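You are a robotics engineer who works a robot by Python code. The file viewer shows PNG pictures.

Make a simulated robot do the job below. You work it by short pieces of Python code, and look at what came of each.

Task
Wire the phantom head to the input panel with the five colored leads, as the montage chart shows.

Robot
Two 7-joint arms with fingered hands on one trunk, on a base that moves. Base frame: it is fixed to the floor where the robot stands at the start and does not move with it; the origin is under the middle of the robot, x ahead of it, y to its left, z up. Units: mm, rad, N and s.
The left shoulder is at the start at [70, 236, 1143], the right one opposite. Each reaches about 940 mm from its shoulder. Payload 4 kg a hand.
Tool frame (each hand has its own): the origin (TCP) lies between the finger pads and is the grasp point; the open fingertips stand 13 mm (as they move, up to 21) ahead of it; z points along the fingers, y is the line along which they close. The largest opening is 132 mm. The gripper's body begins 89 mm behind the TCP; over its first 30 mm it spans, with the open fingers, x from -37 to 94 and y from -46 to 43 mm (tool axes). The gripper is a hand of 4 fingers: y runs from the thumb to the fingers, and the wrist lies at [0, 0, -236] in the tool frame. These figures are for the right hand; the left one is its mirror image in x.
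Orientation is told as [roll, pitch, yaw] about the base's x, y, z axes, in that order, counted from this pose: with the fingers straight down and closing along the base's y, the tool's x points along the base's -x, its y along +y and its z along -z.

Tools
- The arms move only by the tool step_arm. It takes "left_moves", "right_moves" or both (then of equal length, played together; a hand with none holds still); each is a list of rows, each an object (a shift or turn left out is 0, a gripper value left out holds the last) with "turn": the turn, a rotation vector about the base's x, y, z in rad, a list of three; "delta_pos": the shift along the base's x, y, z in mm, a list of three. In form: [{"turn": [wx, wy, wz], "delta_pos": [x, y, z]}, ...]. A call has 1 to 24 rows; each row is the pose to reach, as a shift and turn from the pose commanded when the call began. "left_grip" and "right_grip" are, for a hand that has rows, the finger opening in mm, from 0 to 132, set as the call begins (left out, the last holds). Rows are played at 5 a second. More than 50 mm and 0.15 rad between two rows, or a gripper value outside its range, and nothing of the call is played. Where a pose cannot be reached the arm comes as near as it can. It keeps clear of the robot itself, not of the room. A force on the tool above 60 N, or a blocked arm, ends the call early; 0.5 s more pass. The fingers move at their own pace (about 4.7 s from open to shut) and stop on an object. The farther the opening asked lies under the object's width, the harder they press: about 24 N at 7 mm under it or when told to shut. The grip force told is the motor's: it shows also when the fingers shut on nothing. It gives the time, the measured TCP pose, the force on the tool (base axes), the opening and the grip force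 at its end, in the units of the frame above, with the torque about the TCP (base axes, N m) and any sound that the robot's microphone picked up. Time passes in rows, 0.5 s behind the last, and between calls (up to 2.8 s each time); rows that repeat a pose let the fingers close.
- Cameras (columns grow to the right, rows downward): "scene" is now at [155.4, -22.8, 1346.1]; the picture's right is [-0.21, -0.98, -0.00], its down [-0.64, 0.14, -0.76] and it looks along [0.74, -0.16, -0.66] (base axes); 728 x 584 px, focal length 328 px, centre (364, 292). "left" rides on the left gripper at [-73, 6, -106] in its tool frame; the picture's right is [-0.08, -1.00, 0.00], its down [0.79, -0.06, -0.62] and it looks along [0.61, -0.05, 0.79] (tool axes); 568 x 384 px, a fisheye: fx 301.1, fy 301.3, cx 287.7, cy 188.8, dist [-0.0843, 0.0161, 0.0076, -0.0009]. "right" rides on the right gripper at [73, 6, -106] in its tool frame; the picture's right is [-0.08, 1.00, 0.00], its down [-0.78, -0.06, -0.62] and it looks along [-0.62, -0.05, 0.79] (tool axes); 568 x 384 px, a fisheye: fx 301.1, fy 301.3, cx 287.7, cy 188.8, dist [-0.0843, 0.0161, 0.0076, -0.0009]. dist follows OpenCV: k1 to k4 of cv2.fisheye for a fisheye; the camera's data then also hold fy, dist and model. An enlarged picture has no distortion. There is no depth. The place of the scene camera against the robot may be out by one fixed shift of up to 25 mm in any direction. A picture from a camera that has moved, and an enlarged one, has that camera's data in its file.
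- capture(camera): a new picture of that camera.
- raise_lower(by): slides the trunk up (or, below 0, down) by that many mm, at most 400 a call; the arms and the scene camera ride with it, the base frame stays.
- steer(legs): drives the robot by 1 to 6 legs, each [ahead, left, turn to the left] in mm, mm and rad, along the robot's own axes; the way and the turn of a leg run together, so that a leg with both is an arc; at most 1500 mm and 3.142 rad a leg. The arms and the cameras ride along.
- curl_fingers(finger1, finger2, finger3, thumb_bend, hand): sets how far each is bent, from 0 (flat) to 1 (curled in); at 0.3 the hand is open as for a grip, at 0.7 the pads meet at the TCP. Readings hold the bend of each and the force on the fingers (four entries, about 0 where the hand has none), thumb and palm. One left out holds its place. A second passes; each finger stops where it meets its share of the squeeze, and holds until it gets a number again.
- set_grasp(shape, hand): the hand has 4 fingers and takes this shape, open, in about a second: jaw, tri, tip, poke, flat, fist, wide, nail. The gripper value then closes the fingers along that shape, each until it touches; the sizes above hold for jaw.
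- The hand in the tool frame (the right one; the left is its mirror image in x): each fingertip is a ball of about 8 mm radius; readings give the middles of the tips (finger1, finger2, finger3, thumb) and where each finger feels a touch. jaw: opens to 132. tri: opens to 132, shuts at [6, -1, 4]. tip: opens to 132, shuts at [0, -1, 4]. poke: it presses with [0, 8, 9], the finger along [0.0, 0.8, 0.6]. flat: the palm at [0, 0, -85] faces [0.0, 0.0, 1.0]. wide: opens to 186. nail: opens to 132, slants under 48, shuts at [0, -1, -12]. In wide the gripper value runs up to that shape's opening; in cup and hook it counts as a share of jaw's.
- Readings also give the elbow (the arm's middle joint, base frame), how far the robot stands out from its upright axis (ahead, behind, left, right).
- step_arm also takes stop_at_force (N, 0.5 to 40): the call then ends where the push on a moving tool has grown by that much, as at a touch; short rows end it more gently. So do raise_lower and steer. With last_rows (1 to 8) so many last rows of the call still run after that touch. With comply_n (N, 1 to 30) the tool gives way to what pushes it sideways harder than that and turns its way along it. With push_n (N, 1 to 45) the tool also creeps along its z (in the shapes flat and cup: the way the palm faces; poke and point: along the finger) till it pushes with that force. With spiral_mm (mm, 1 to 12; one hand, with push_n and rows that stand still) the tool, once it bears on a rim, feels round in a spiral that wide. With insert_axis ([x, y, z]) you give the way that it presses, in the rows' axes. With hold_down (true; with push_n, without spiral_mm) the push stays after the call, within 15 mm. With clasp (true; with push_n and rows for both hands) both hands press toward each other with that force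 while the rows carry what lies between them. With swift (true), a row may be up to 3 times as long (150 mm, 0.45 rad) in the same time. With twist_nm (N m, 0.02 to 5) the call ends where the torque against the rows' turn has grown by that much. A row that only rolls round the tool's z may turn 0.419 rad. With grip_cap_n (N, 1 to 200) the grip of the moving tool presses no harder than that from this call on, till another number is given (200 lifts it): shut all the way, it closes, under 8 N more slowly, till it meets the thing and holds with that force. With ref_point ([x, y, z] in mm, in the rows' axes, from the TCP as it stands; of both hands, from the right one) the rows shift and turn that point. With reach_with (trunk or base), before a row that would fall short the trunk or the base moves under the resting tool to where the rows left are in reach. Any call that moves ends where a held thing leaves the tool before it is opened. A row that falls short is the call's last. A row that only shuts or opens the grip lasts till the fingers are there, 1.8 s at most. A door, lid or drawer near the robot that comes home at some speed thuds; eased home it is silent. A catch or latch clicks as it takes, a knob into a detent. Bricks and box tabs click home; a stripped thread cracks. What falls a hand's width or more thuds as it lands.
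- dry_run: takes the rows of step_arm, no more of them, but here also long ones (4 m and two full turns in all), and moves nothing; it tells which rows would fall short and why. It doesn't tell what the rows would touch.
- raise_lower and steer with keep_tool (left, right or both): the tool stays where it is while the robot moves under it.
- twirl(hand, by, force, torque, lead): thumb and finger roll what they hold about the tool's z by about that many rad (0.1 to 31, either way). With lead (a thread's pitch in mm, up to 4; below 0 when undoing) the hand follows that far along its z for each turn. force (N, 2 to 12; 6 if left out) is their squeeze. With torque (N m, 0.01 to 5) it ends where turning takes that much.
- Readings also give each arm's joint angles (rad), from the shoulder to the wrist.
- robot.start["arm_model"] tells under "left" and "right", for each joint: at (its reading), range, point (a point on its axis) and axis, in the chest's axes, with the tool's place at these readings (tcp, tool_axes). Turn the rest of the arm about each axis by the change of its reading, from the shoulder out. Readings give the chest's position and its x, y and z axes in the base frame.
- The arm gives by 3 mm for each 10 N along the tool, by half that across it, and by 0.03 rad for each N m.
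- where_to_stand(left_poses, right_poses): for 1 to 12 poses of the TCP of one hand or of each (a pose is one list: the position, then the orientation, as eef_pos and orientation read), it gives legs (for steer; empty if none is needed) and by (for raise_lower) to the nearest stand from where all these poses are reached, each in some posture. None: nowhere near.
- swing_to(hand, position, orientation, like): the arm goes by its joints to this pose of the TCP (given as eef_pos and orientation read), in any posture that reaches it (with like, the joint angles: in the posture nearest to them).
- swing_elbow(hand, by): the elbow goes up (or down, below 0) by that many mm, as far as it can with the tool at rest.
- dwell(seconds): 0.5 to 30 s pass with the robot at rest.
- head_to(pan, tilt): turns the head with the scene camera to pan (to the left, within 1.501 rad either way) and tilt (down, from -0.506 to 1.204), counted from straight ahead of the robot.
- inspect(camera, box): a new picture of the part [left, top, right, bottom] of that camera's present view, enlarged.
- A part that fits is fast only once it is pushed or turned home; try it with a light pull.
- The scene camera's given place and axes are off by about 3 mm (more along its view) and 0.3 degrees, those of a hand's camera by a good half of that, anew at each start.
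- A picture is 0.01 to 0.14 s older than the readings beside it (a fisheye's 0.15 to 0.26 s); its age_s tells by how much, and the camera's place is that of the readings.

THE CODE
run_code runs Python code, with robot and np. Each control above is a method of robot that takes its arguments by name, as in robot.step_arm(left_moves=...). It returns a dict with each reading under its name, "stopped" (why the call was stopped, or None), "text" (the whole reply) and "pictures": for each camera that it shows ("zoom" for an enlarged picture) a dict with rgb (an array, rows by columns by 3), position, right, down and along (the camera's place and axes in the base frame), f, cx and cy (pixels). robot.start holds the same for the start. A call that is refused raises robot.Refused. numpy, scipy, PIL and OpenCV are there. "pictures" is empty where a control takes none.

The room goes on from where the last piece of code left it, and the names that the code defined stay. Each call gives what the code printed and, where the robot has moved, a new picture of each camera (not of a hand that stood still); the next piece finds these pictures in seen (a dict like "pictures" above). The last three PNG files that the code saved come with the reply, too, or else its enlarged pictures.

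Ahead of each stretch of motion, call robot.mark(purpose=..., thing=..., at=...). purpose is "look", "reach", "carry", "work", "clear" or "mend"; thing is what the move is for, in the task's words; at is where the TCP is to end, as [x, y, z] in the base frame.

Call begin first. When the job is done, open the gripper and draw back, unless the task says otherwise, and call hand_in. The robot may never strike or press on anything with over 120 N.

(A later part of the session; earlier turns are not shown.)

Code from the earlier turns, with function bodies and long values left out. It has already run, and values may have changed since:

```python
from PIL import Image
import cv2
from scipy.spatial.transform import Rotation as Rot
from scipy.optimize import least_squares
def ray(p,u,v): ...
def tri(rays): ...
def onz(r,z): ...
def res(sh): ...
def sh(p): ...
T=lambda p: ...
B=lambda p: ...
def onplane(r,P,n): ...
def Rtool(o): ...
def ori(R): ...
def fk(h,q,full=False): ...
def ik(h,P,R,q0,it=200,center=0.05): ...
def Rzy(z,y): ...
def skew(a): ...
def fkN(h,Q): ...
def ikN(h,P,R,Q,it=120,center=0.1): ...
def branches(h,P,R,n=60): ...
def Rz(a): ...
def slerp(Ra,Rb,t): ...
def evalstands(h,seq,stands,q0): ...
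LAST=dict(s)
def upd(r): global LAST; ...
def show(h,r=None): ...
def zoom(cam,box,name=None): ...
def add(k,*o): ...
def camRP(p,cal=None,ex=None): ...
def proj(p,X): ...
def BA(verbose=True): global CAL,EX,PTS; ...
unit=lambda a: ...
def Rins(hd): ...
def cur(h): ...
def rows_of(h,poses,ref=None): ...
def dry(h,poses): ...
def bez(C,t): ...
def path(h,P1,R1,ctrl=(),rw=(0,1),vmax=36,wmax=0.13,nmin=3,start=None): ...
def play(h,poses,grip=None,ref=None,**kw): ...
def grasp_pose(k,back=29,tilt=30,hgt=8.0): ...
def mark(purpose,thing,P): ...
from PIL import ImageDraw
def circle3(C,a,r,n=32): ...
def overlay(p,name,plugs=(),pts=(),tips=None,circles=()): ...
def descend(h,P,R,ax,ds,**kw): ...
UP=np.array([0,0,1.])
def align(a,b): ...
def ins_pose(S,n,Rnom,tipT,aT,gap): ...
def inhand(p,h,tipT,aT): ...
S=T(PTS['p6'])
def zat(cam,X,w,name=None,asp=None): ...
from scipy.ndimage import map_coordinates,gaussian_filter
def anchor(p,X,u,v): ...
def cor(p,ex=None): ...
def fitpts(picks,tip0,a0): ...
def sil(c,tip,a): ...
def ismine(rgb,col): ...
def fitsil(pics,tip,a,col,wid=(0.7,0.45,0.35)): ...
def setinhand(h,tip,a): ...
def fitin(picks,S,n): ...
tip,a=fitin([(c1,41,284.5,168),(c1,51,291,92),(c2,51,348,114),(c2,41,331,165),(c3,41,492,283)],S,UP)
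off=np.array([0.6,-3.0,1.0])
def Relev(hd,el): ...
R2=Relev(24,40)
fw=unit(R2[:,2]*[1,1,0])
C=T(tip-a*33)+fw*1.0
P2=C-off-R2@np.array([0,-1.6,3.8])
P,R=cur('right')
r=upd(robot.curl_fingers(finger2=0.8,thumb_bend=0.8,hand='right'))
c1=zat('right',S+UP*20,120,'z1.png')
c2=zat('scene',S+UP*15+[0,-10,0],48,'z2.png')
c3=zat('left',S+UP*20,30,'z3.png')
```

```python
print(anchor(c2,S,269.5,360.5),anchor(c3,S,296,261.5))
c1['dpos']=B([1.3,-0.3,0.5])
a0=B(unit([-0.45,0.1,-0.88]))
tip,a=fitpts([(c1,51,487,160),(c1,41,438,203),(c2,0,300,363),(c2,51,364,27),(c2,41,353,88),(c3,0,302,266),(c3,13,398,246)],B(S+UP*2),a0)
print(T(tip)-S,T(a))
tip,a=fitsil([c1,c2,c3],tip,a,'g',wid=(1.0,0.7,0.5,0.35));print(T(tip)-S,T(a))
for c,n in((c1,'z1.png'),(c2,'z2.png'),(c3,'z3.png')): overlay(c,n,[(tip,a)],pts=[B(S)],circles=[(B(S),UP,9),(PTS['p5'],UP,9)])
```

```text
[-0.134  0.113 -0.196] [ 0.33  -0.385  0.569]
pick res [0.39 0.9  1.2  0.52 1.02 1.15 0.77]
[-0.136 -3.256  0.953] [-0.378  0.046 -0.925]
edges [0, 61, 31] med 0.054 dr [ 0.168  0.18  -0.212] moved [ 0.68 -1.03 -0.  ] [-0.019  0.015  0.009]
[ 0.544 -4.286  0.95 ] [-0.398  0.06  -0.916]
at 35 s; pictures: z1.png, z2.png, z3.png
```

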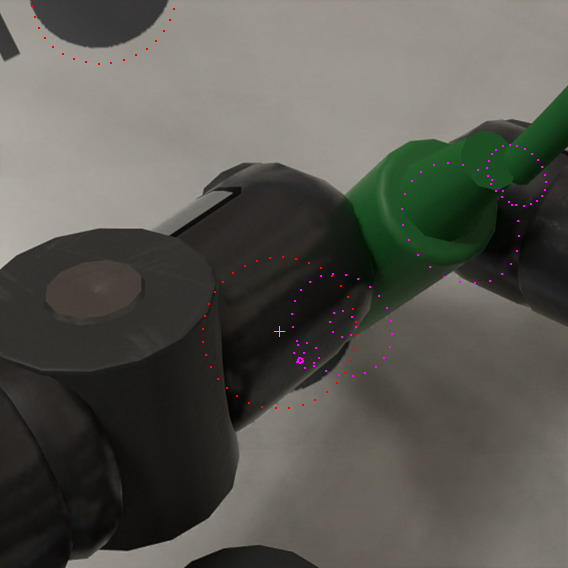

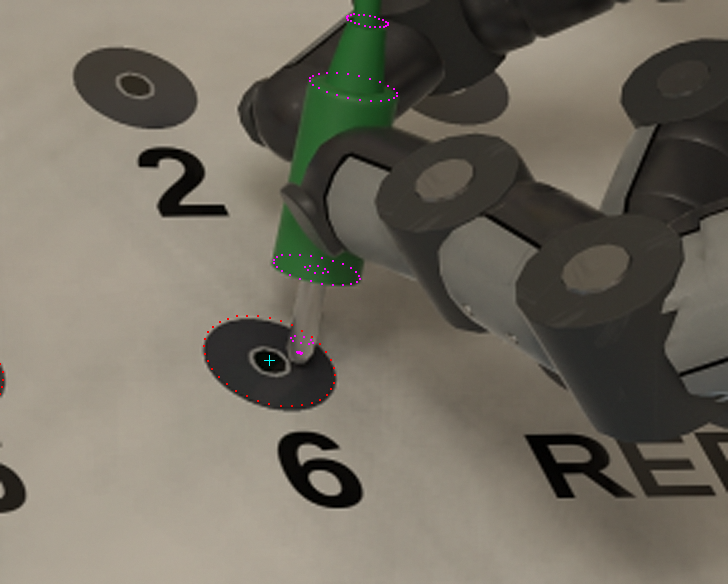

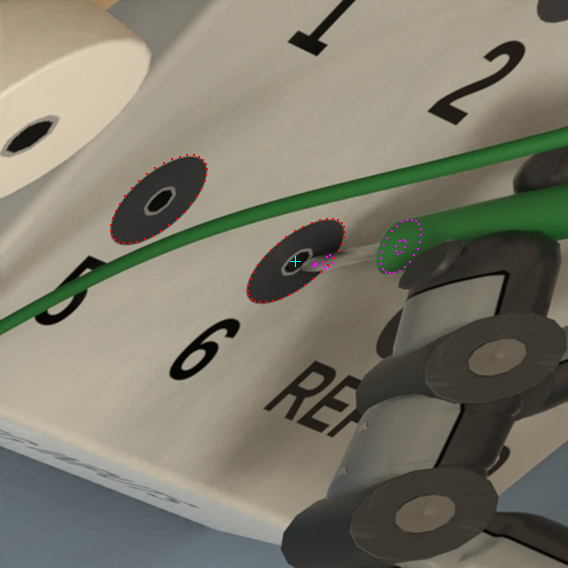

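```python
def sil(c,tip,a):
    o=c['position'];X=[];N=[];K=[]
    w=o-tip;w=w-a*(w@a);D=np.linalg.norm(w);w/=D;e=np.cross(a,w)
    for bs,rf,k in((np.arange(15.5,41,1.0),lambda b:5.95,0),(np.arange(3.5,13,0.7),lambda b:1.7,1),(np.arange(44,50.5,1.0),lambda b:3.95-(b-41)*0.14,2)):
        for b in bs:
            r=rf(b)
            for sg in(1,-1):
                n=w*r/D+sg*e*np.sqrt(1-(r/D)**2);X.append(tip-a*b+n*r);N.append(n);K.append(k)
    for ph in np.linspace(-1.1,1.1,13):
        n=w*np.cos(ph)+e*np.sin(ph);X.append(tip-a*14+n*5.8);t=np.cross(a,n);m=unit(np.cross(t,X[-1]-o));N.append(m*np.sign(m@(n+a)));K.append(3)
    return np.array(X),np.array(N),np.array(K)
def overlay(p,name,plugs=(),pts=(),tips=None,circles=()):
    c=cor(p);im=Image.fromarray(p['rgb']).convert('RGB');d=ImageDraw.Draw(im)
    def dots(X,col):
        for u,v in np.atleast_2d(proj(c,X)): d.rectangle([u-.5,v-.5,u+.5,v+.5],fill=col)
    for tip,a in plugs:
        for b,rr in((0,.3),(2.5,1.7),(14,1.7),(14,6),(42,6),(51,2.6)): dots(circle3(tip-a*b,a,rr,24 if rr>2 else 8),(255,0,255))
    for X in pts:
        u,v=proj(c,X);d.line([u-5,v,u+5,v],fill=(0,255,255));d.line([u,v-5,u,v+5],fill=(0,255,255))
    for C,a,rr in circles: dots(circle3(C,a,rr,36),(255,0,0))
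    if tips:
        for f in LAST[tips+'_fingertips']:
            X=p[tips+'_P']+p[tips+'_R']@f+(p.get('dpos',0) if p['cam']==tips else 0); dots(circle3(X,X-c['position'],8),(255,255,0))
    im.save(name)
def anchor_circ(p,circs,wids=(4,2.5,1.2,0.6),pol=1,init=None):
    # shift the camera so that known discs fit their edges; pol=+1: brighter outside
    L=gaussian_filter(cv2.cvtColor(p['rgb'],cv2.COLOR_RGB2LAB).astype(float),(1,1,0));H,W=L.shape[:2]
    I=L[:,:,0] if pol==1 else L[:,:,2]*2-L[:,:,0]
    p['dpos']=np.zeros(3) if init is None else np.array(init,float)
    X=np.vstack([circle3(C,n,rr,60)[:-1] for C,n,rr in circs]);N=np.vstack([(circle3(C,n,rr,60)[:-1]-C)/rr for C,n,rr in circs])
    d0=p['dpos'].copy()
    for wmm in wids:
        c=cor(p);U=proj(c,X);V=proj(c,X+N)-U;ts=np.linspace(-wmm,wmm,61);G=U[:,None]+V[:,None]*ts[None,:,None]
        val=map_coordinates(I,[G[...,1]-.5,G[...,0]-.5],order=1,mode='nearest');k=max(1,int(0.3/(ts[1]-ts[0])))
        g=val[:,2*k:]-val[:,:-2*k];j=g.argmax(1);Ue=U+V*ts[k:-k][j][:,None]
        ok=(j>0)&(j<g.shape[1]-1)&(g.max(1)>12)&(Ue[:,0]>3)&(Ue[:,0]<W-3)&(Ue[:,1]>3)&(Ue[:,1]<H-3)
        n=V/(V**2).sum(1)[:,None];dp=p['dpos'].copy()
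        f=lambda x:np.r_[((proj(c,X-x)-Ue)*n).sum(1)[ok],(dp+x-d0)*0.08]
        r=least_squares(f,np.zeros(3),loss='cauchy',f_scale=max(0.12,wmm*0.15));p['dpos']=dp+r.x
    e=np.abs(f(r.x)[:-3]);print(p['cam'],'anchor',T(p['dpos']).round(2),'inliers',(e<0.2).sum(),'of',len(X))
PC=[(PTS[k],UP,9.0) for k in['p1','p2','p3','p4','p5','p6','pREF','pGND']]
c1=zat('right',S+UP*35+[10,10,0],190);c2=zat('scene',S+UP*20+[0,0,0],60);c3=zat('left',S+UP*28,40)
for c in(c1,c2,c3): anchor_circ(c,PC)
tip,a=fitsil([c1,c2,c3],tip+a,a,'g',wid=(1.2,0.7,0.5,0.35));print(T(tip)-S,T(a))
for c,n in((c1,'z1.png'),(c2,'z2.png'),(c3,'z3.png')): overlay(c,n,[(tip,a)],pts=[B(S)],circles=PC)
tipT,aT=setinhand('right',T(tip),T(a));print(tipT,aT)
P,R=cur('right')
pts_=dict(f3tip=[-23,-22,-43.5],f3dip=[-23,-3,-29],f3pip=[-23,28,-42],tdip=[0,-22,-15],tpip=[0,-38,-43],f1=[23,91,-4],palm=[-30,-36,-95],wrist=[0,0,-236])
for dh in(0,10,20,30):
    Pi,Ri=ins_pose(S,UP,Rz(np.radians(dh))@R,tipT,aT,-14)
    print(dh,{k:(Pi+Ri@np.array(v)-S).round().tolist() for k,v in pts_.items()})
    dry('right',[(Pi+UP*20,Ri),(Pi-UP*3,Ri)])
```

```text
right anchor [ 0.9  -1.79 -0.82] inliers 147 of 480
scene anchor [0.09 0.3  0.3 ] inliers 224 of 480
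left anchor [0.33 0.94 1.51] inliers 143 of 480
edges [19, 75, 29] med 0.074 dr [0.009 0.099 0.093] moved [ 0.76 -0.08  0.17] [ 0.019 -0.01  -0.009]
[ 0.904 -4.309  0.208] [-0.379  0.051 -0.924]
[-26.473   0.091  15.462] [-0.776 -0.367  0.513]
0 {'f3tip': [-50.0, -29.0, 11.0], 'f3dip': [-27.0, -26.0, 10.0], 'f3pip': [-8.0, -47.0, 28.0], 'tdip': [-36.0, 5.0, 14.0], 'tpip': [-65.0, -7.0, 23.0], 'f1': [64.0, -18.0, 68.0], 'palm': [-90.0, -62.0, 27.0], 'wrist': [-137.0, -151.0, 136.0]}
every row is in reach
right fingertips at the last pose, as now bent (base frame): [[904.0, -333.0, 875.0], [859.0, -305.0, 827.0], [790.0, -321.0, 818.0], [836.0, -298.0, 824.0]]
10 {'f3tip': [-45.0, -37.0, 11.0], 'f3dip': [-22.0, -31.0, 10.0], 'f3pip': [1.0, -48.0, 28.0], 'tdip': [-36.0, -1.0, 14.0], 'tpip': [-62.0, -18.0, 23.0], 'f1': [66.0, -6.0, 68.0], 'palm': [-78.0, -76.0, 27.0], 'wrist': [-108.0, -173.0, 136.0]}
every row is in reach
right fingertips at the last pose, as now bent (base frame): [[908.0, -322.0, 875.0], [859.0, -302.0, 827.0], [794.0, -330.0, 818.0], [835.0, -300.0, 824.0]]
20 {'f3tip': [-38.0, -44.0, 11.0], 'f3dip': [-16.0, -34.0, 10.0], 'f3pip': [9.0, -47.0, 28.0], 'tdip': [-36.0, -8.0, 14.0], 'tpip': [-58.0, -29.0, 23.0], 'f1': [66.0, 5.0, 68.0], 'palm': [-63.0, -89.0, 27.0], 'wrist': [-77.0, -189.0, 136.0]}
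every row is in reach
right fingertips at the last pose, as now bent (base frame): [[911.0, -311.0, 875.0], [859.0, -300.0, 827.0], [799.0, -339.0, 818.0], [835.0, -301.0, 824.0]]
30 {'f3tip': [-29.0, -50.0, 11.0], 'f3dip': [-10.0, -36.0, 10.0], 'f3pip': [17.0, -45.0, 28.0], 'tdip': [-34.0, -14.0, 14.0], 'tpip': [-52.0, -39.0, 23.0], 'f1': [64.0, 17.0, 68.0], 'palm': [-47.0, -98.0, 27.0], 'wrist': [-43.0, -199.0, 136.0]}
right hand would fall short: row 2 (row 2: joint 1 at its end (1 is at the shoulder); short by 3.0 mm and 0.0 rad; another posture of the arm reaches the last pose; with reach_with the robot looks for a place from which the rows are in reach)
right fingertips at the last pose, as now bent (base frame): [[911.0, -299.0, 875.0], [858.0, -297.0, 827.0], [806.0, -346.0, 818.0], [835.0, -303.0, 824.0]]
at 35 s; pictures: scene, z1.png, z2.png, z3.png
```

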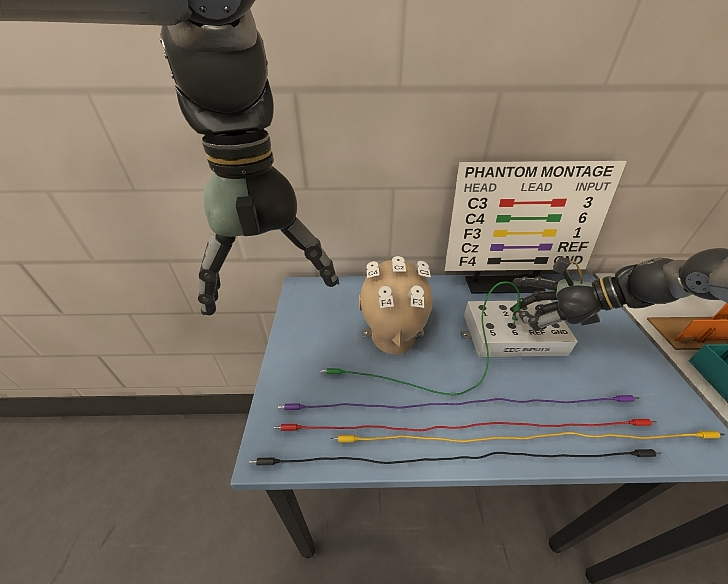

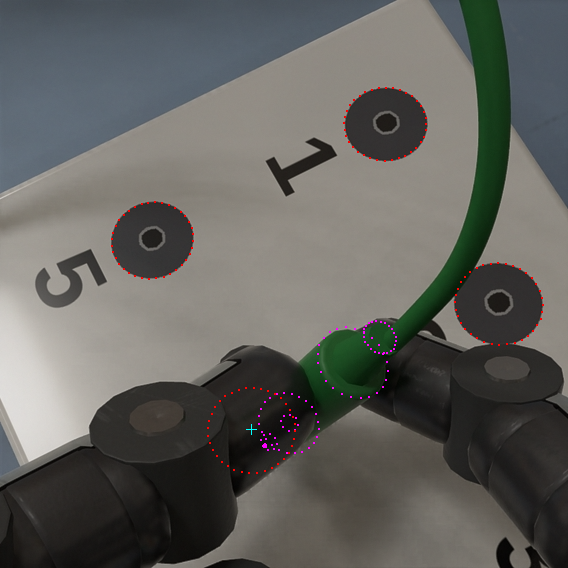

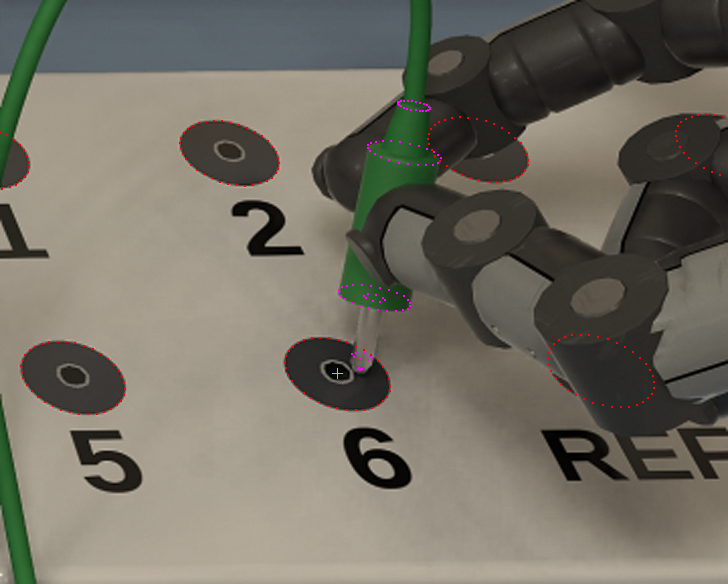

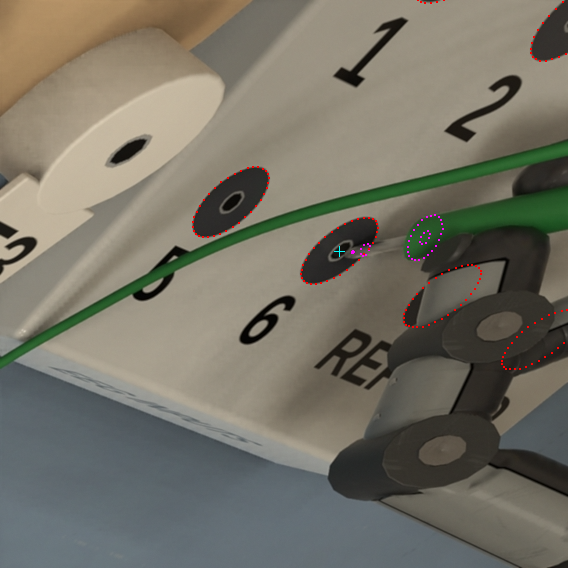

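```python
P,R=cur('right')
Pi,Ri=ins_pose(S,UP,Rz(np.radians(14))@R,tipT,aT,0)
mark('mend','green lead, plug back into input 6',Pi-UP*14)
t0=P+R@tipT;ps=[]
for f,g in zip([0,0.12,0.35,0.62,0.85,1,1,1],[3,5,6,6,5,4,3,3]):
    Rf=slerp(R,Ri,f);tp=t0*(1-f)+S*f;tp[2]=S[2]+g;ps.append((tp-Rf@tipT,Rf))
r=play('right',ps)
def look(h,S,n,circs,col,cams,pol=1,wid=(2.5,1.5,0.8,0.5,0.35),up=20,pred=None):
    W={'scene':60,h:170}
    pics=[zat(c,S+n*up,W.get(c,40)) for c in cams]
    for c in pics: anchor_circ(c,circs,pol=pol)
    tip,a=pred or inhand(pics[0],h,tipT,aT)
    tip,a=fitsil(pics,tip,a,col,wid=wid);e=T(tip)-S
    print('tip-S',e.round(2),'along',(e@n).round(2),'lat',(e-n*(e@n)).round(2),'axis',T(a),'err deg',np.degrees(np.arccos(-T(a)@n)).round(1))
    for c,nm in zip(pics,('z1.png','z2.png','z3.png')): overlay(c,nm,[(tip,a)],circles=circs)
    return pics,T(tip),T(a)
pics,tip,a=look('right',S,UP,PC,'g',['right','scene','left'])
```

```text
t 37.2 stop None | T pos [ 876.2 -130.   841.3] ori [0.626, 0.893, -1.452] F(T) [ 0.   0.8 -0.3] tq [-0.01, -0.01, 0.01] w 76.8 gf 14.0
   tips [[22.8, 91.1, -3.8], [-0.2, 24.3, 6.1], [-23.2, -22.3, -43.5], [-0.4, 1.9, -4.2]] ff [0.0, 14.1, 0.0, 0.1, 14.2, 0.1] bend [0.14, 0.6, 1.0, 0.75] q [-0.78, 1.689, 0.239, 1.614, -0.126, 0.721, 2.258]
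    {'right_touch': [None, [0.0, 20.9, 2.8], None, [-1.4, 6.6, -0.1]], "right joints allow a turn about the tool's z of": [0.698, -5.934]}
right anchor [ 1.44 -1.57 -1.24] inliers 141 of 480
scene anchor [0.26 0.23 0.11] inliers 226 of 480
left anchor [0.38 0.08 0.68] inliers 147 of 480
edges [23, 71, 37] med 0.056 dr [ 0.037 -0.041  0.164] moved [0.29 0.32 0.02] [-0.076  0.01   0.003]
tip-S [-2.78  0.62  3.09] along 3.09 lat [-2.78  0.62  0.  ] axis [-0.075  0.015 -0.997] err deg 4.4
at 37 s; pictures: scene, right, z1.png, z2.png, z3.png
```

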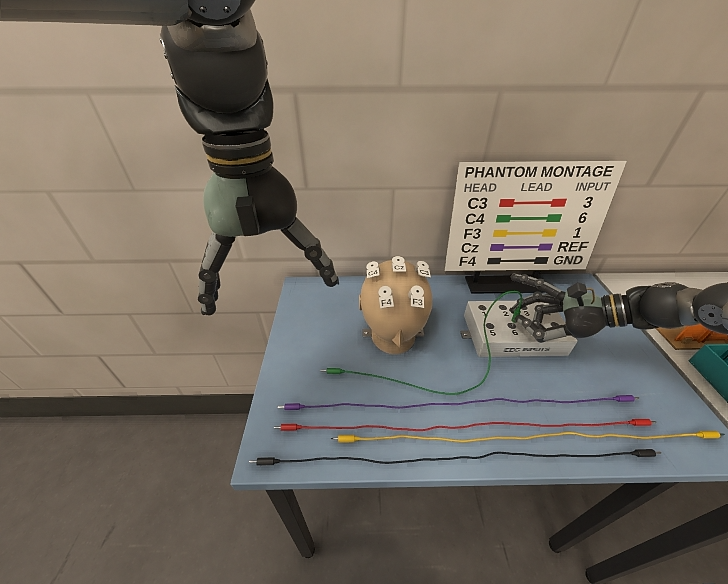

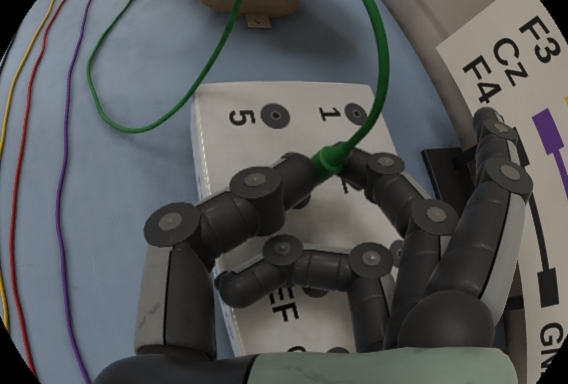

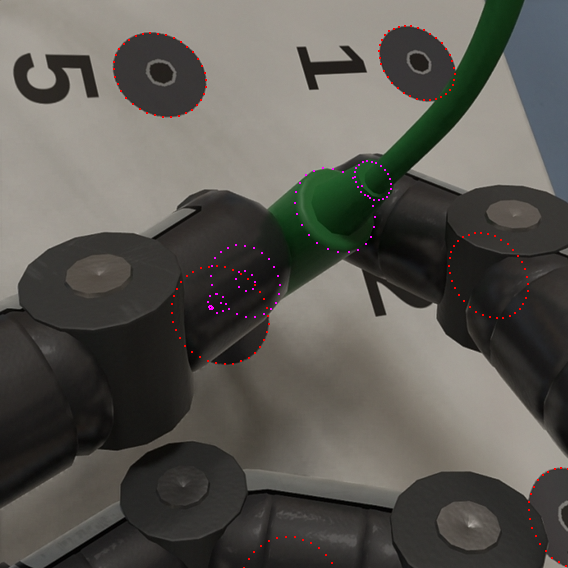

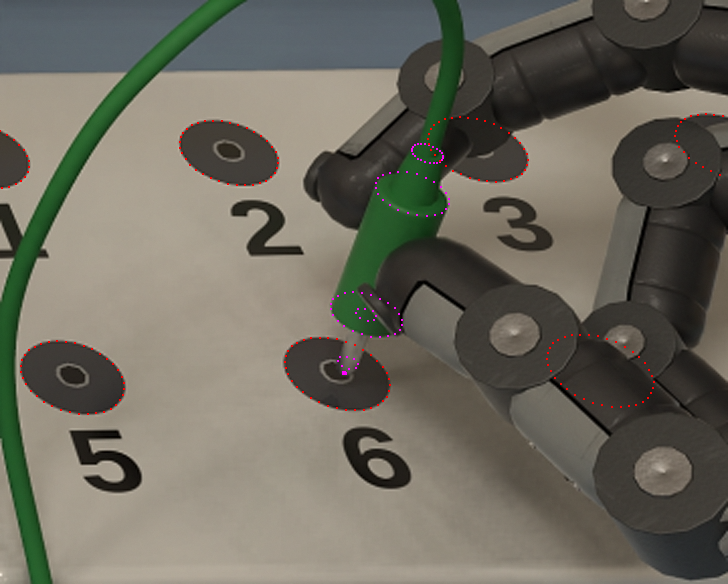

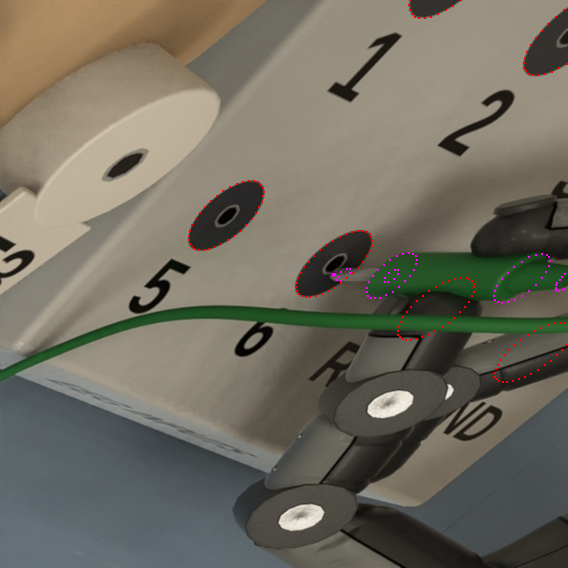

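```python
tipT,aT=setinhand('right',tip,a)
P,R=cur('right')
Pi,Ri=ins_pose(S,unit([0.03,0,1]),R,tipT,aT,0)
r=descend('right',Pi,Ri,UP,[2.5,2,1.5])
pics,tip,a=look('right',S,UP,PC,'g',['right','scene','left'])
```

```text
t 38.9 stop None | T pos [ 876.7 -131.2  838.8] ori [0.68, 0.862, -1.41] F(T) [ 0.2  0.5 -0.5] tq [0.03, -0.01, 0.02] w 76.8 gf 14.1
   tips [[22.8, 91.1, -3.8], [-0.2, 24.3, 6.1], [-23.2, -22.3, -43.5], [-0.4, 1.9, -4.2]] ff [0.0, 14.2, 0.0, 0.1, 14.2, 0.1] bend [0.14, 0.6, 1.0, 0.75] q [-0.768, 1.676, 0.229, 1.627, -0.124, 0.693, 2.213]
    {'right_touch': [None, [0.1, 19.7, 3.6], None, [-1.5, 6.5, 0.5]], "right joints allow a turn about the tool's z of": [0.873, -5.934]}
right anchor [ 1.04 -1.87 -2.81] inliers 135 of 480
scene anchor [0.07 0.29 0.41] inliers 218 of 480
left anchor [0.49 0.06 0.64] inliers 144 of 480
edges [24, 63, 57] med 0.071 dr [0.004 0.043 0.077] moved [0.52 1.05 0.36] [-0.01   0.006  0.   ]
tip-S [-0.63  0.04  1.52] along 1.52 lat [-0.63  0.04  0.  ] axis [-0.042  0.004 -0.999] err deg 2.4
at 39 s; pictures: scene, right, z1.png, z2.png, z3.png
```

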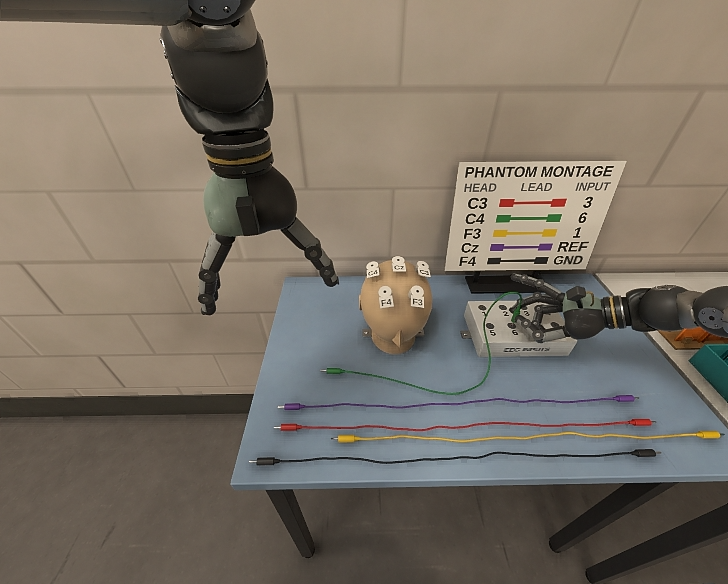

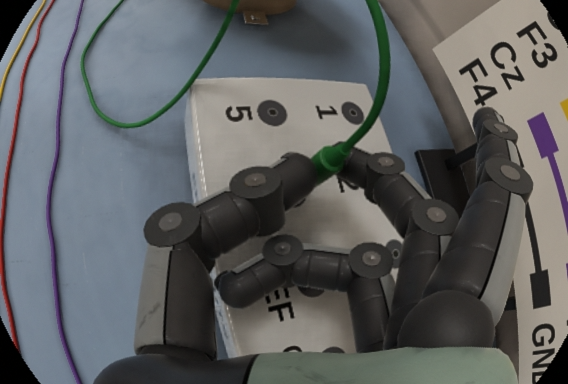

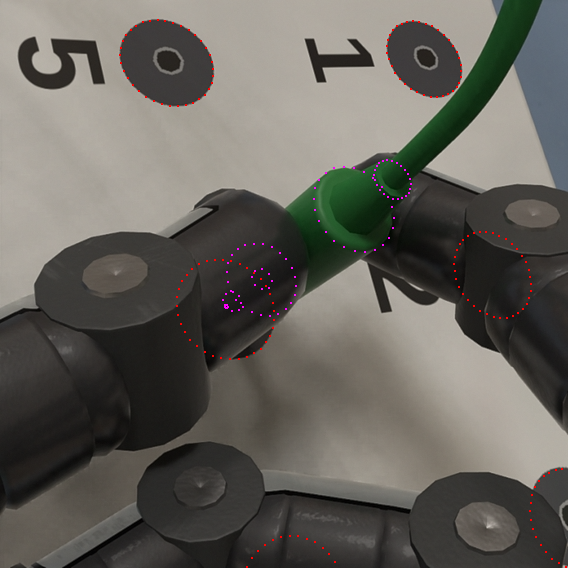

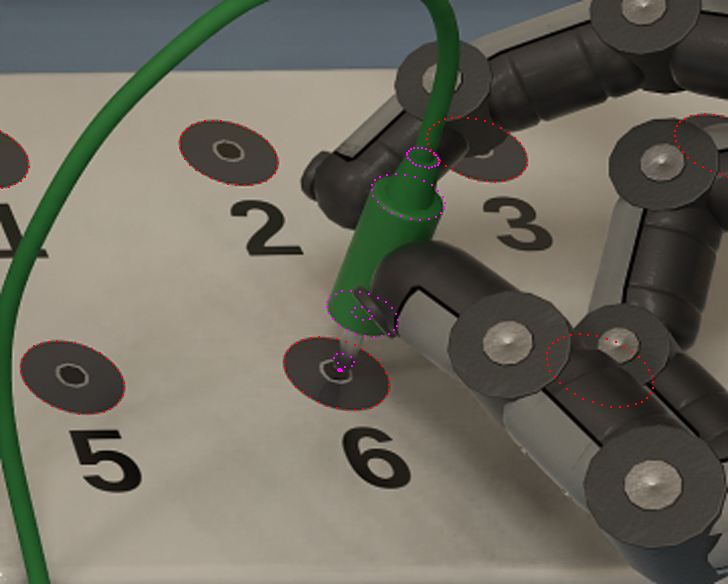

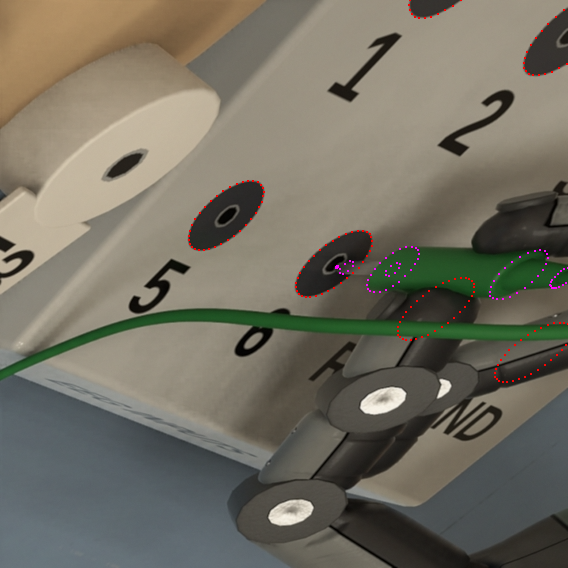

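```python
tipT,aT=setinhand('right',tip,a)
P,R=cur('right');Pi=P+(S-tip)
mark('work','green lead, press its plug into input 6',Pi-UP*14)
r=descend('right',Pi,R,UP,[1,0,-1,-2,-3,-4,-5,-6,-7,-8,-9,-10,-11,-12,-13,-14,-15,-16],stop_at_force=12)
print('depth',(Pi-cur('right')[0]))
pics,tip,a=look('right',S,UP,PC,'g',['right','scene','left'])
```

```text
t 42.8 stop None | T pos [ 877.9 -129.3  825.2] ori [0.692, 0.863, -1.396] F(T) [-2.7  2.   9. ] tq [-0.02, -0.1, 0.03] w 75.3 gf 16.4
   tips [[22.8, 91.1, -3.8], [-0.2, 24.3, 6.1], [-23.2, -22.3, -43.5], [0.1, 3.7, -6.1]] ff [0.0, 14.1, 0.0, 0.0, 19.0, 0.1] bend [0.14, 0.6, 1.0, 0.76] q [-0.902, 1.719, 0.264, 1.599, 0.01, 0.7, 2.255]
    {'right_touch': [None, [0.4, 21.4, 1.7], None, [-3.2, 7.7, 1.4]], "right joints allow a turn about the tool's z of": [0.698, -5.934]}
depth [-0.634 -1.916 12.082]
right anchor [ 1.73 -1.12 -1.84] inliers 134 of 480
scene anchor [-0.24  0.44  0.65] inliers 188 of 480
left anchor [-0.78 -0.7   0.33] inliers 170 of 480
edges [32, 41, 33] med 0.053 dr [-0.043  0.     0.119] moved [-1.17 -1.73  2.03] [0.005 0.015 0.   ]
tip-S [-0.33  0.35 -9.97] along -9.97 lat [-0.33  0.35  0.  ] axis [-0.031  0.023 -0.999] err deg 2.2
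at 43 s; pictures: scene, right, z1.png, z2.png, z3.png
```

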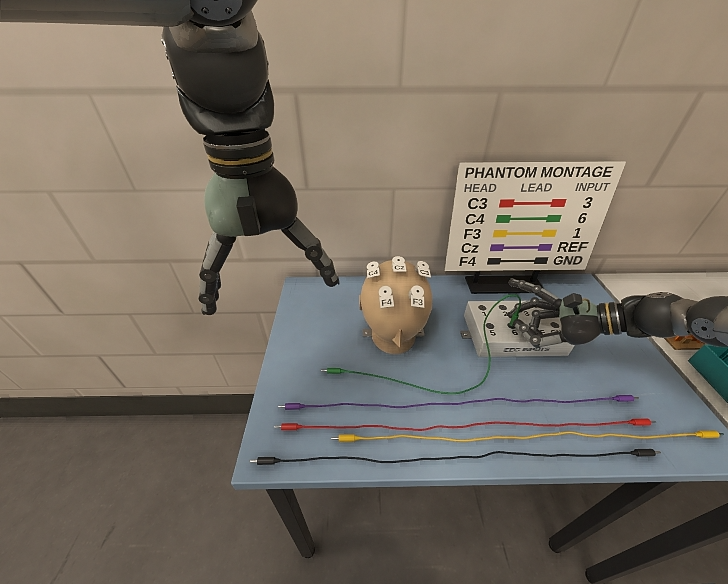

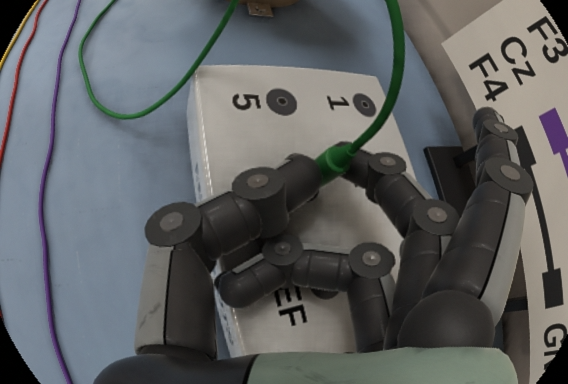

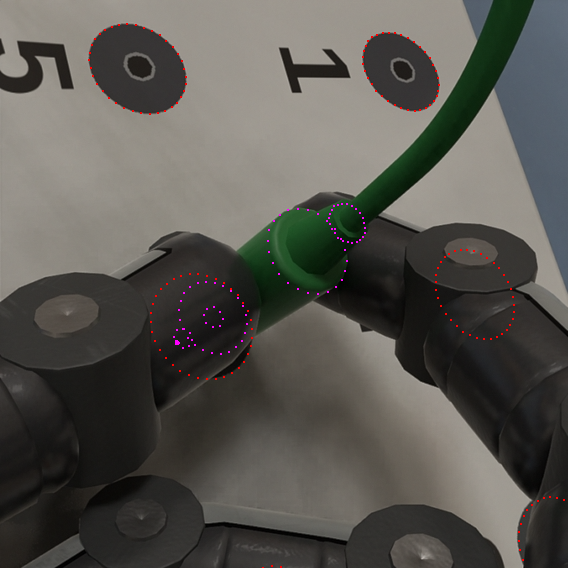

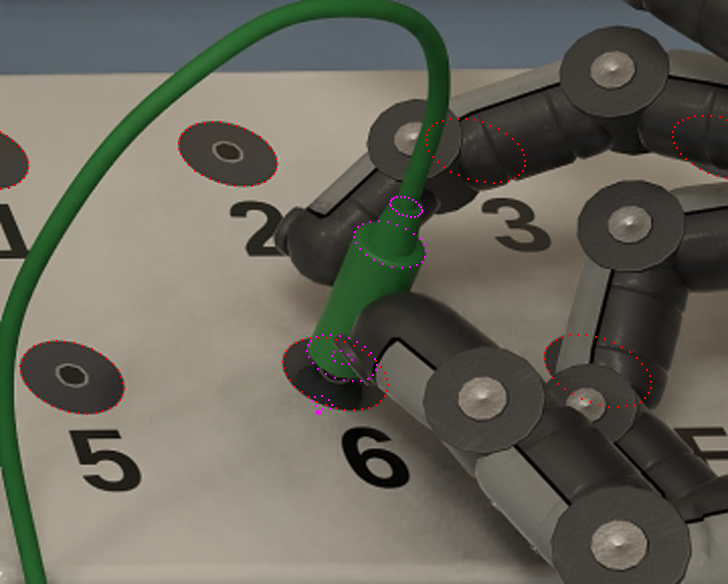

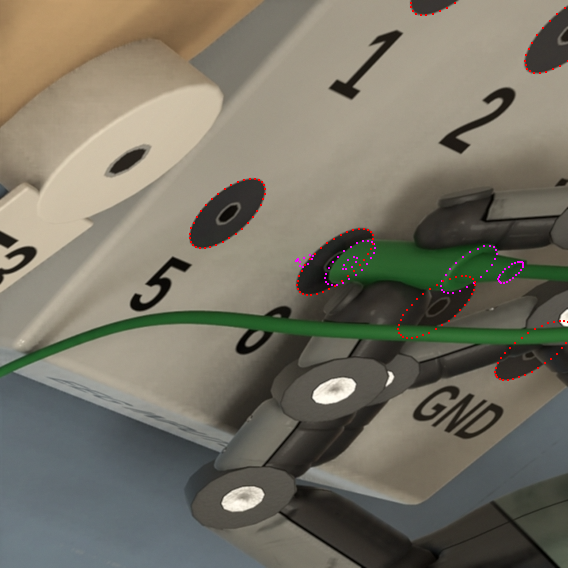

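```python
P,R=cur('right')
r=play('right',[(P-UP*d+np.array([-0.1,0,0])*d,R) for d in np.arange(1,6.1,1)]+[(P+np.array([-0.6,0,-6]),R)]*2,stop_at_force=9)
print('depth',(Pi-cur('right')[0]))
pics,tip,a=look('right',S,UP,PC,'g',['right','scene','left'],pred=(B(S-UP*12.5),-UP))
```

```text
t 45.0 stop None | T pos [ 876.5 -129.7  823.2] ori [0.681, 0.857, -1.401] F(T) [-6.1  1.9 17. ] tq [-0.33, 0.27, 0.02] w 75.1 gf 20.0
   tips [[22.8, 91.1, -3.8], [0.1, 25.0, 5.5], [-22.7, -20.8, -44.1], [0.1, 3.7, -6.1]] ff [0.0, 11.6, 8.7, 0.0, 19.5, 0.0] bend [0.14, 0.6, 1.0, 0.76] q [-0.923, 1.733, 0.271, 1.593, 0.024, 0.696, 2.264]
    {'left_mean force': [0.26, -0.02, 0.1], 'right_mean force': [-5.25, 3.73, 16.38], 'right_touch': [None, [0.5, 21.2, 2.2], [-27.5, -25.6, -36.4], [-2.9, 7.4, 0.6]], "right joints allow a turn about the tool's z of": [0.698, -5.934]}
depth [ 0.819 -1.529 14.082]
right anchor [ 1.23 -1.91 -1.48] inliers 131 of 480
scene anchor [-0.07  0.4   0.42] inliers 172 of 480
left anchor [-0.83 -0.52  0.4 ] inliers 165 of 480
edges [36, 50, 47] med 0.078 dr [-0.027  0.162  0.024] moved [-0.39  0.42  0.4 ] [-0.042  0.017  0.001]
tip-S [ -0.39   0.42 -12.1 ] along -12.1 lat [-0.39  0.42  0.  ] axis [-0.042  0.017 -0.999] err deg 2.6
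at 45 s; pictures: scene, z1.png, z2.png, z3.png
```

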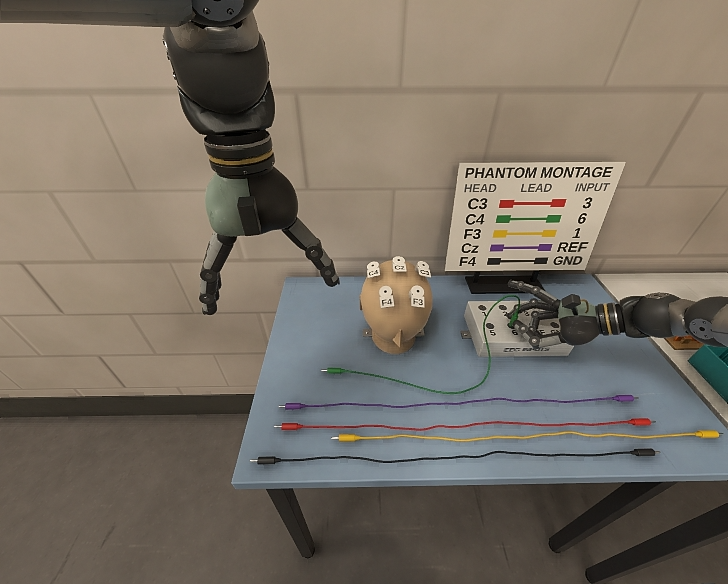

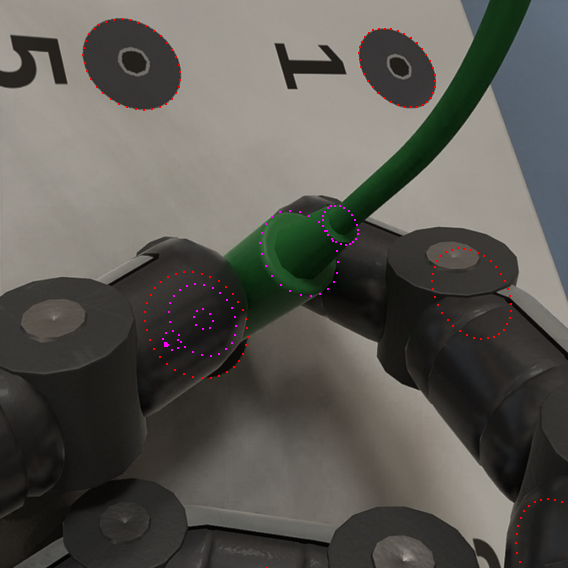

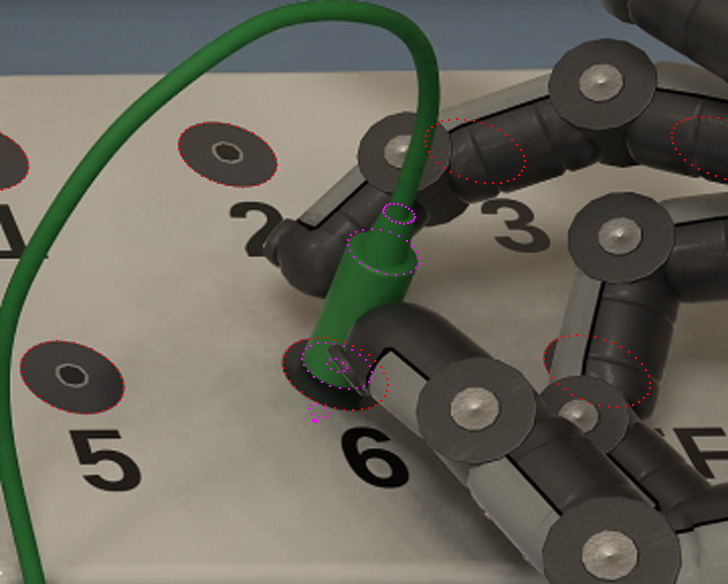

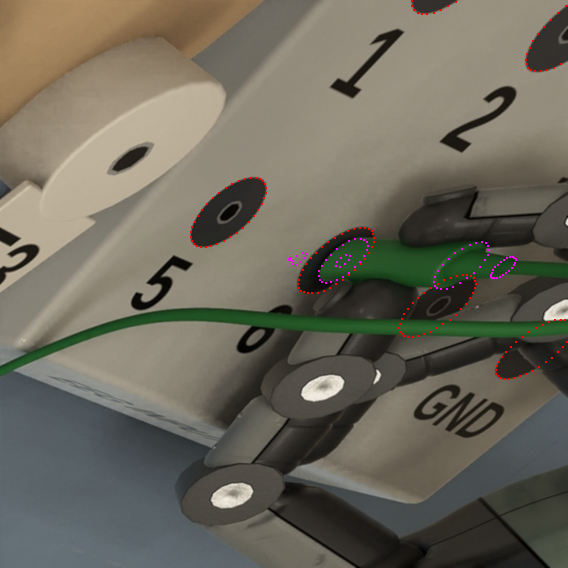

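```python
P,R=cur('right')
ax=R@unit([3.4,13.8,1.6]);pv=P+R@np.array([-1.2,14.3,1.4])
if np.cross(ax,-R[:,2])[2]<0: ax=-ax
ps=[]
for f in(0.2,0.4,0.6,0.8,1,1,1,1):
    Q=Rot.from_rotvec(ax*0.14*f).as_matrix();ps.append((pv+Q@(P-pv)+np.array([0.3,-0.3,-1.0])*f,Q@R))
r=play('right',ps)
pics,tip,a=look('right',S,UP,PC,'g',['right','scene','left'],pred=(B(S-UP*13.5),-UP))
```

```text
t 46.8 stop None | T pos [ 876.2 -127.4  819. ] ori [0.653, 0.749, -1.495] F(T) [-8.6  3.8 11. ] tq [-0.04, -0.07, 0.03] w 74.0 gf 16.6
   tips [[22.8, 91.1, -3.8], [0.1, 25.7, 7.0], [-22.6, -21.6, -43.5], [-0.3, 4.9, -6.8]] ff [0.1, 12.0, 0.0, 0.0, 22.0, 0.0] bend [0.14, 0.59, 1.0, 0.76] q [-0.681, 1.662, 0.152, 1.71, -0.188, 0.499, 2.161]
    {'left_mean force': [-0.03, -0.07, -0.23], 'right_mean force': [-7.37, 5.58, 11.35], 'right_touch': [None, [-0.9, 22.0, 2.1], None, [-4.0, 7.9, 1.9]], "right joints allow a turn about the tool's z of": [0.873, -5.934], 'heard': 'snap'}
right anchor [ 2.28 -2.66  0.15] inliers 102 of 480
scene anchor [-0.22  0.45  0.56] inliers 174 of 480
left anchor [-0.77 -0.49  0.55] inliers 171 of 480
edges [34, 55, 44] med 0.058 dr [-0.042 -0.135  0.018] moved [-0.56  0.59 -0.46] [-0.038  0.017  0.001]
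tip-S [ -0.56   0.59 -13.96] along -13.96 lat [-0.56  0.59  0.  ] axis [-0.038  0.017 -0.999] err deg 2.4
at 47 s; pictures: scene, right, z1.png, z2.png, z3.png
```

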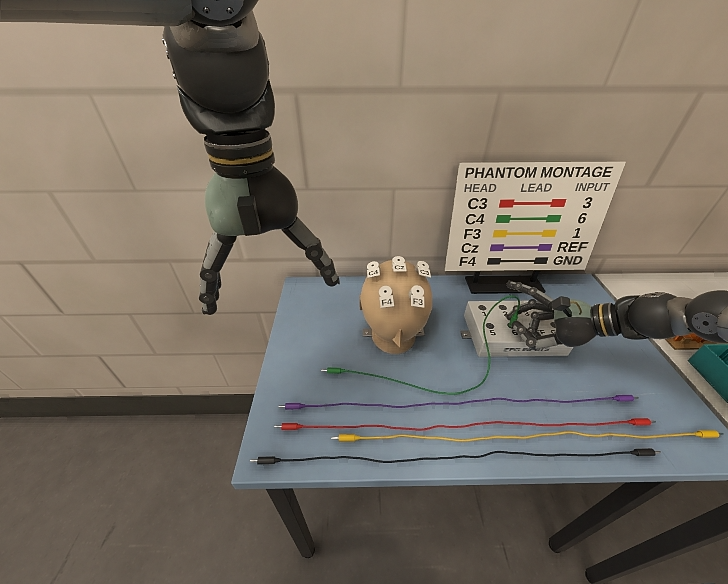

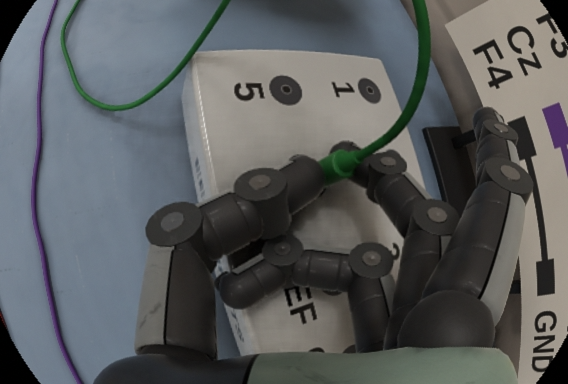

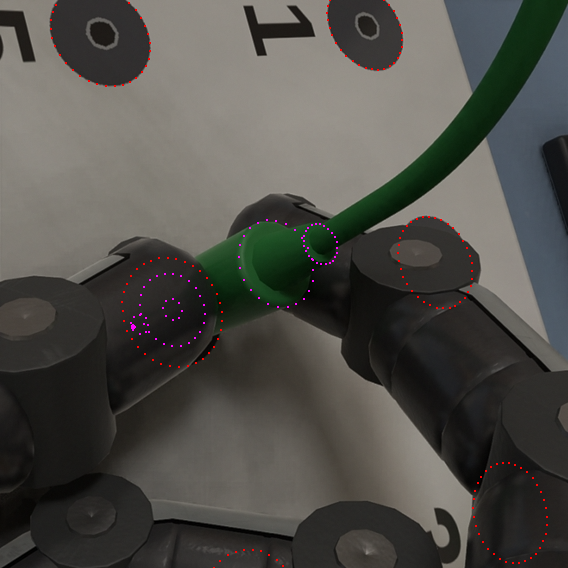

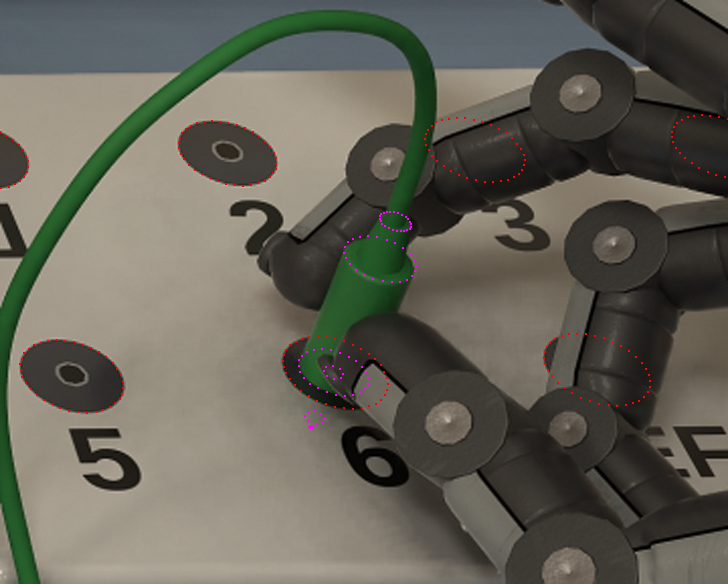

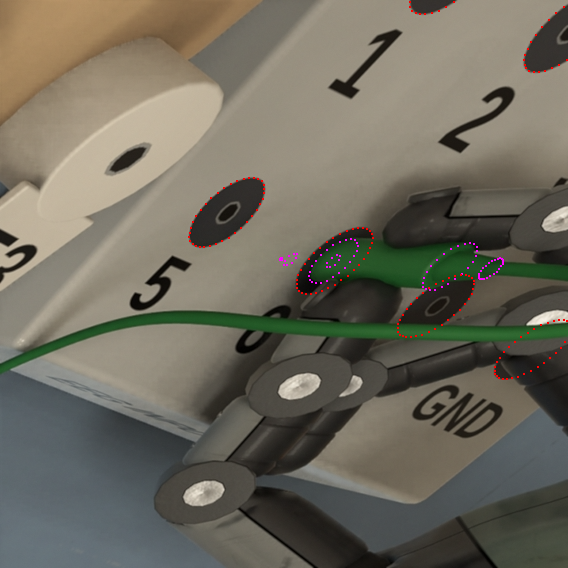

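```python
P,R=cur('right');d=np.array([-2.0,1.0,4.4])
mark('work','green lead, light pull on its plug in input 6',P+[0,0,1])
r=play('right',[(P+d*f,R) for f in(0.3,0.6,0.85,1,1,1)])
pics,tip,a=look('right',S,UP,PC,'g',['right','scene','left'],pred=(B(S-UP*13.5),-UP))
import os
def rm(*n):
    for x in n:
        if os.path.exists(x): os.remove(x)
rm('z1.png','z3.png')
```

```text
t 48.0 stop None | T pos [ 876.2 -127.6  819.4] ori [0.645, 0.749, -1.503] F(T) [-2.1  2.5  2.6] tq [0.06, -0.03, 0.04] w 74.1 gf 13.8
   tips [[22.8, 91.1, -3.8], [0.1, 25.7, 7.0], [-22.6, -21.6, -43.5], [-0.3, 4.9, -6.8]] ff [0.1, 12.1, 0.0, 0.0, 15.5, 0.2] bend [0.14, 0.59, 1.0, 0.77] q [-0.644, 1.642, 0.143, 1.719, -0.23, 0.49, 2.147]
    {'left_mean force': [-0.25, -0.19, -0.13], 'right_mean force': [-2.11, 3.33, 3.19], 'right_touch': [None, [0.1, 22.0, 3.2], None, [-3.9, 8.9, 0.6]], "right joints allow a turn about the tool's z of": [0.873, -5.934]}
right anchor [ 1.36 -2.31 -1.23] inliers 109 of 480
scene anchor [-0.2   0.43  0.56] inliers 183 of 480
left anchor [-0.55  0.37  2.26] inliers 166 of 480
edges [32, 54, 53] med 0.055 dr [-0.049  0.087  0.046] moved [-0.37  0.61 -0.49] [-0.027  0.019  0.001]
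tip-S [ -0.37   0.61 -13.99] along -13.99 lat [-0.37  0.61  0.  ] axis [-0.027  0.019 -0.999] err deg 1.9
at 48 s; pictures: scene, z2.png
```

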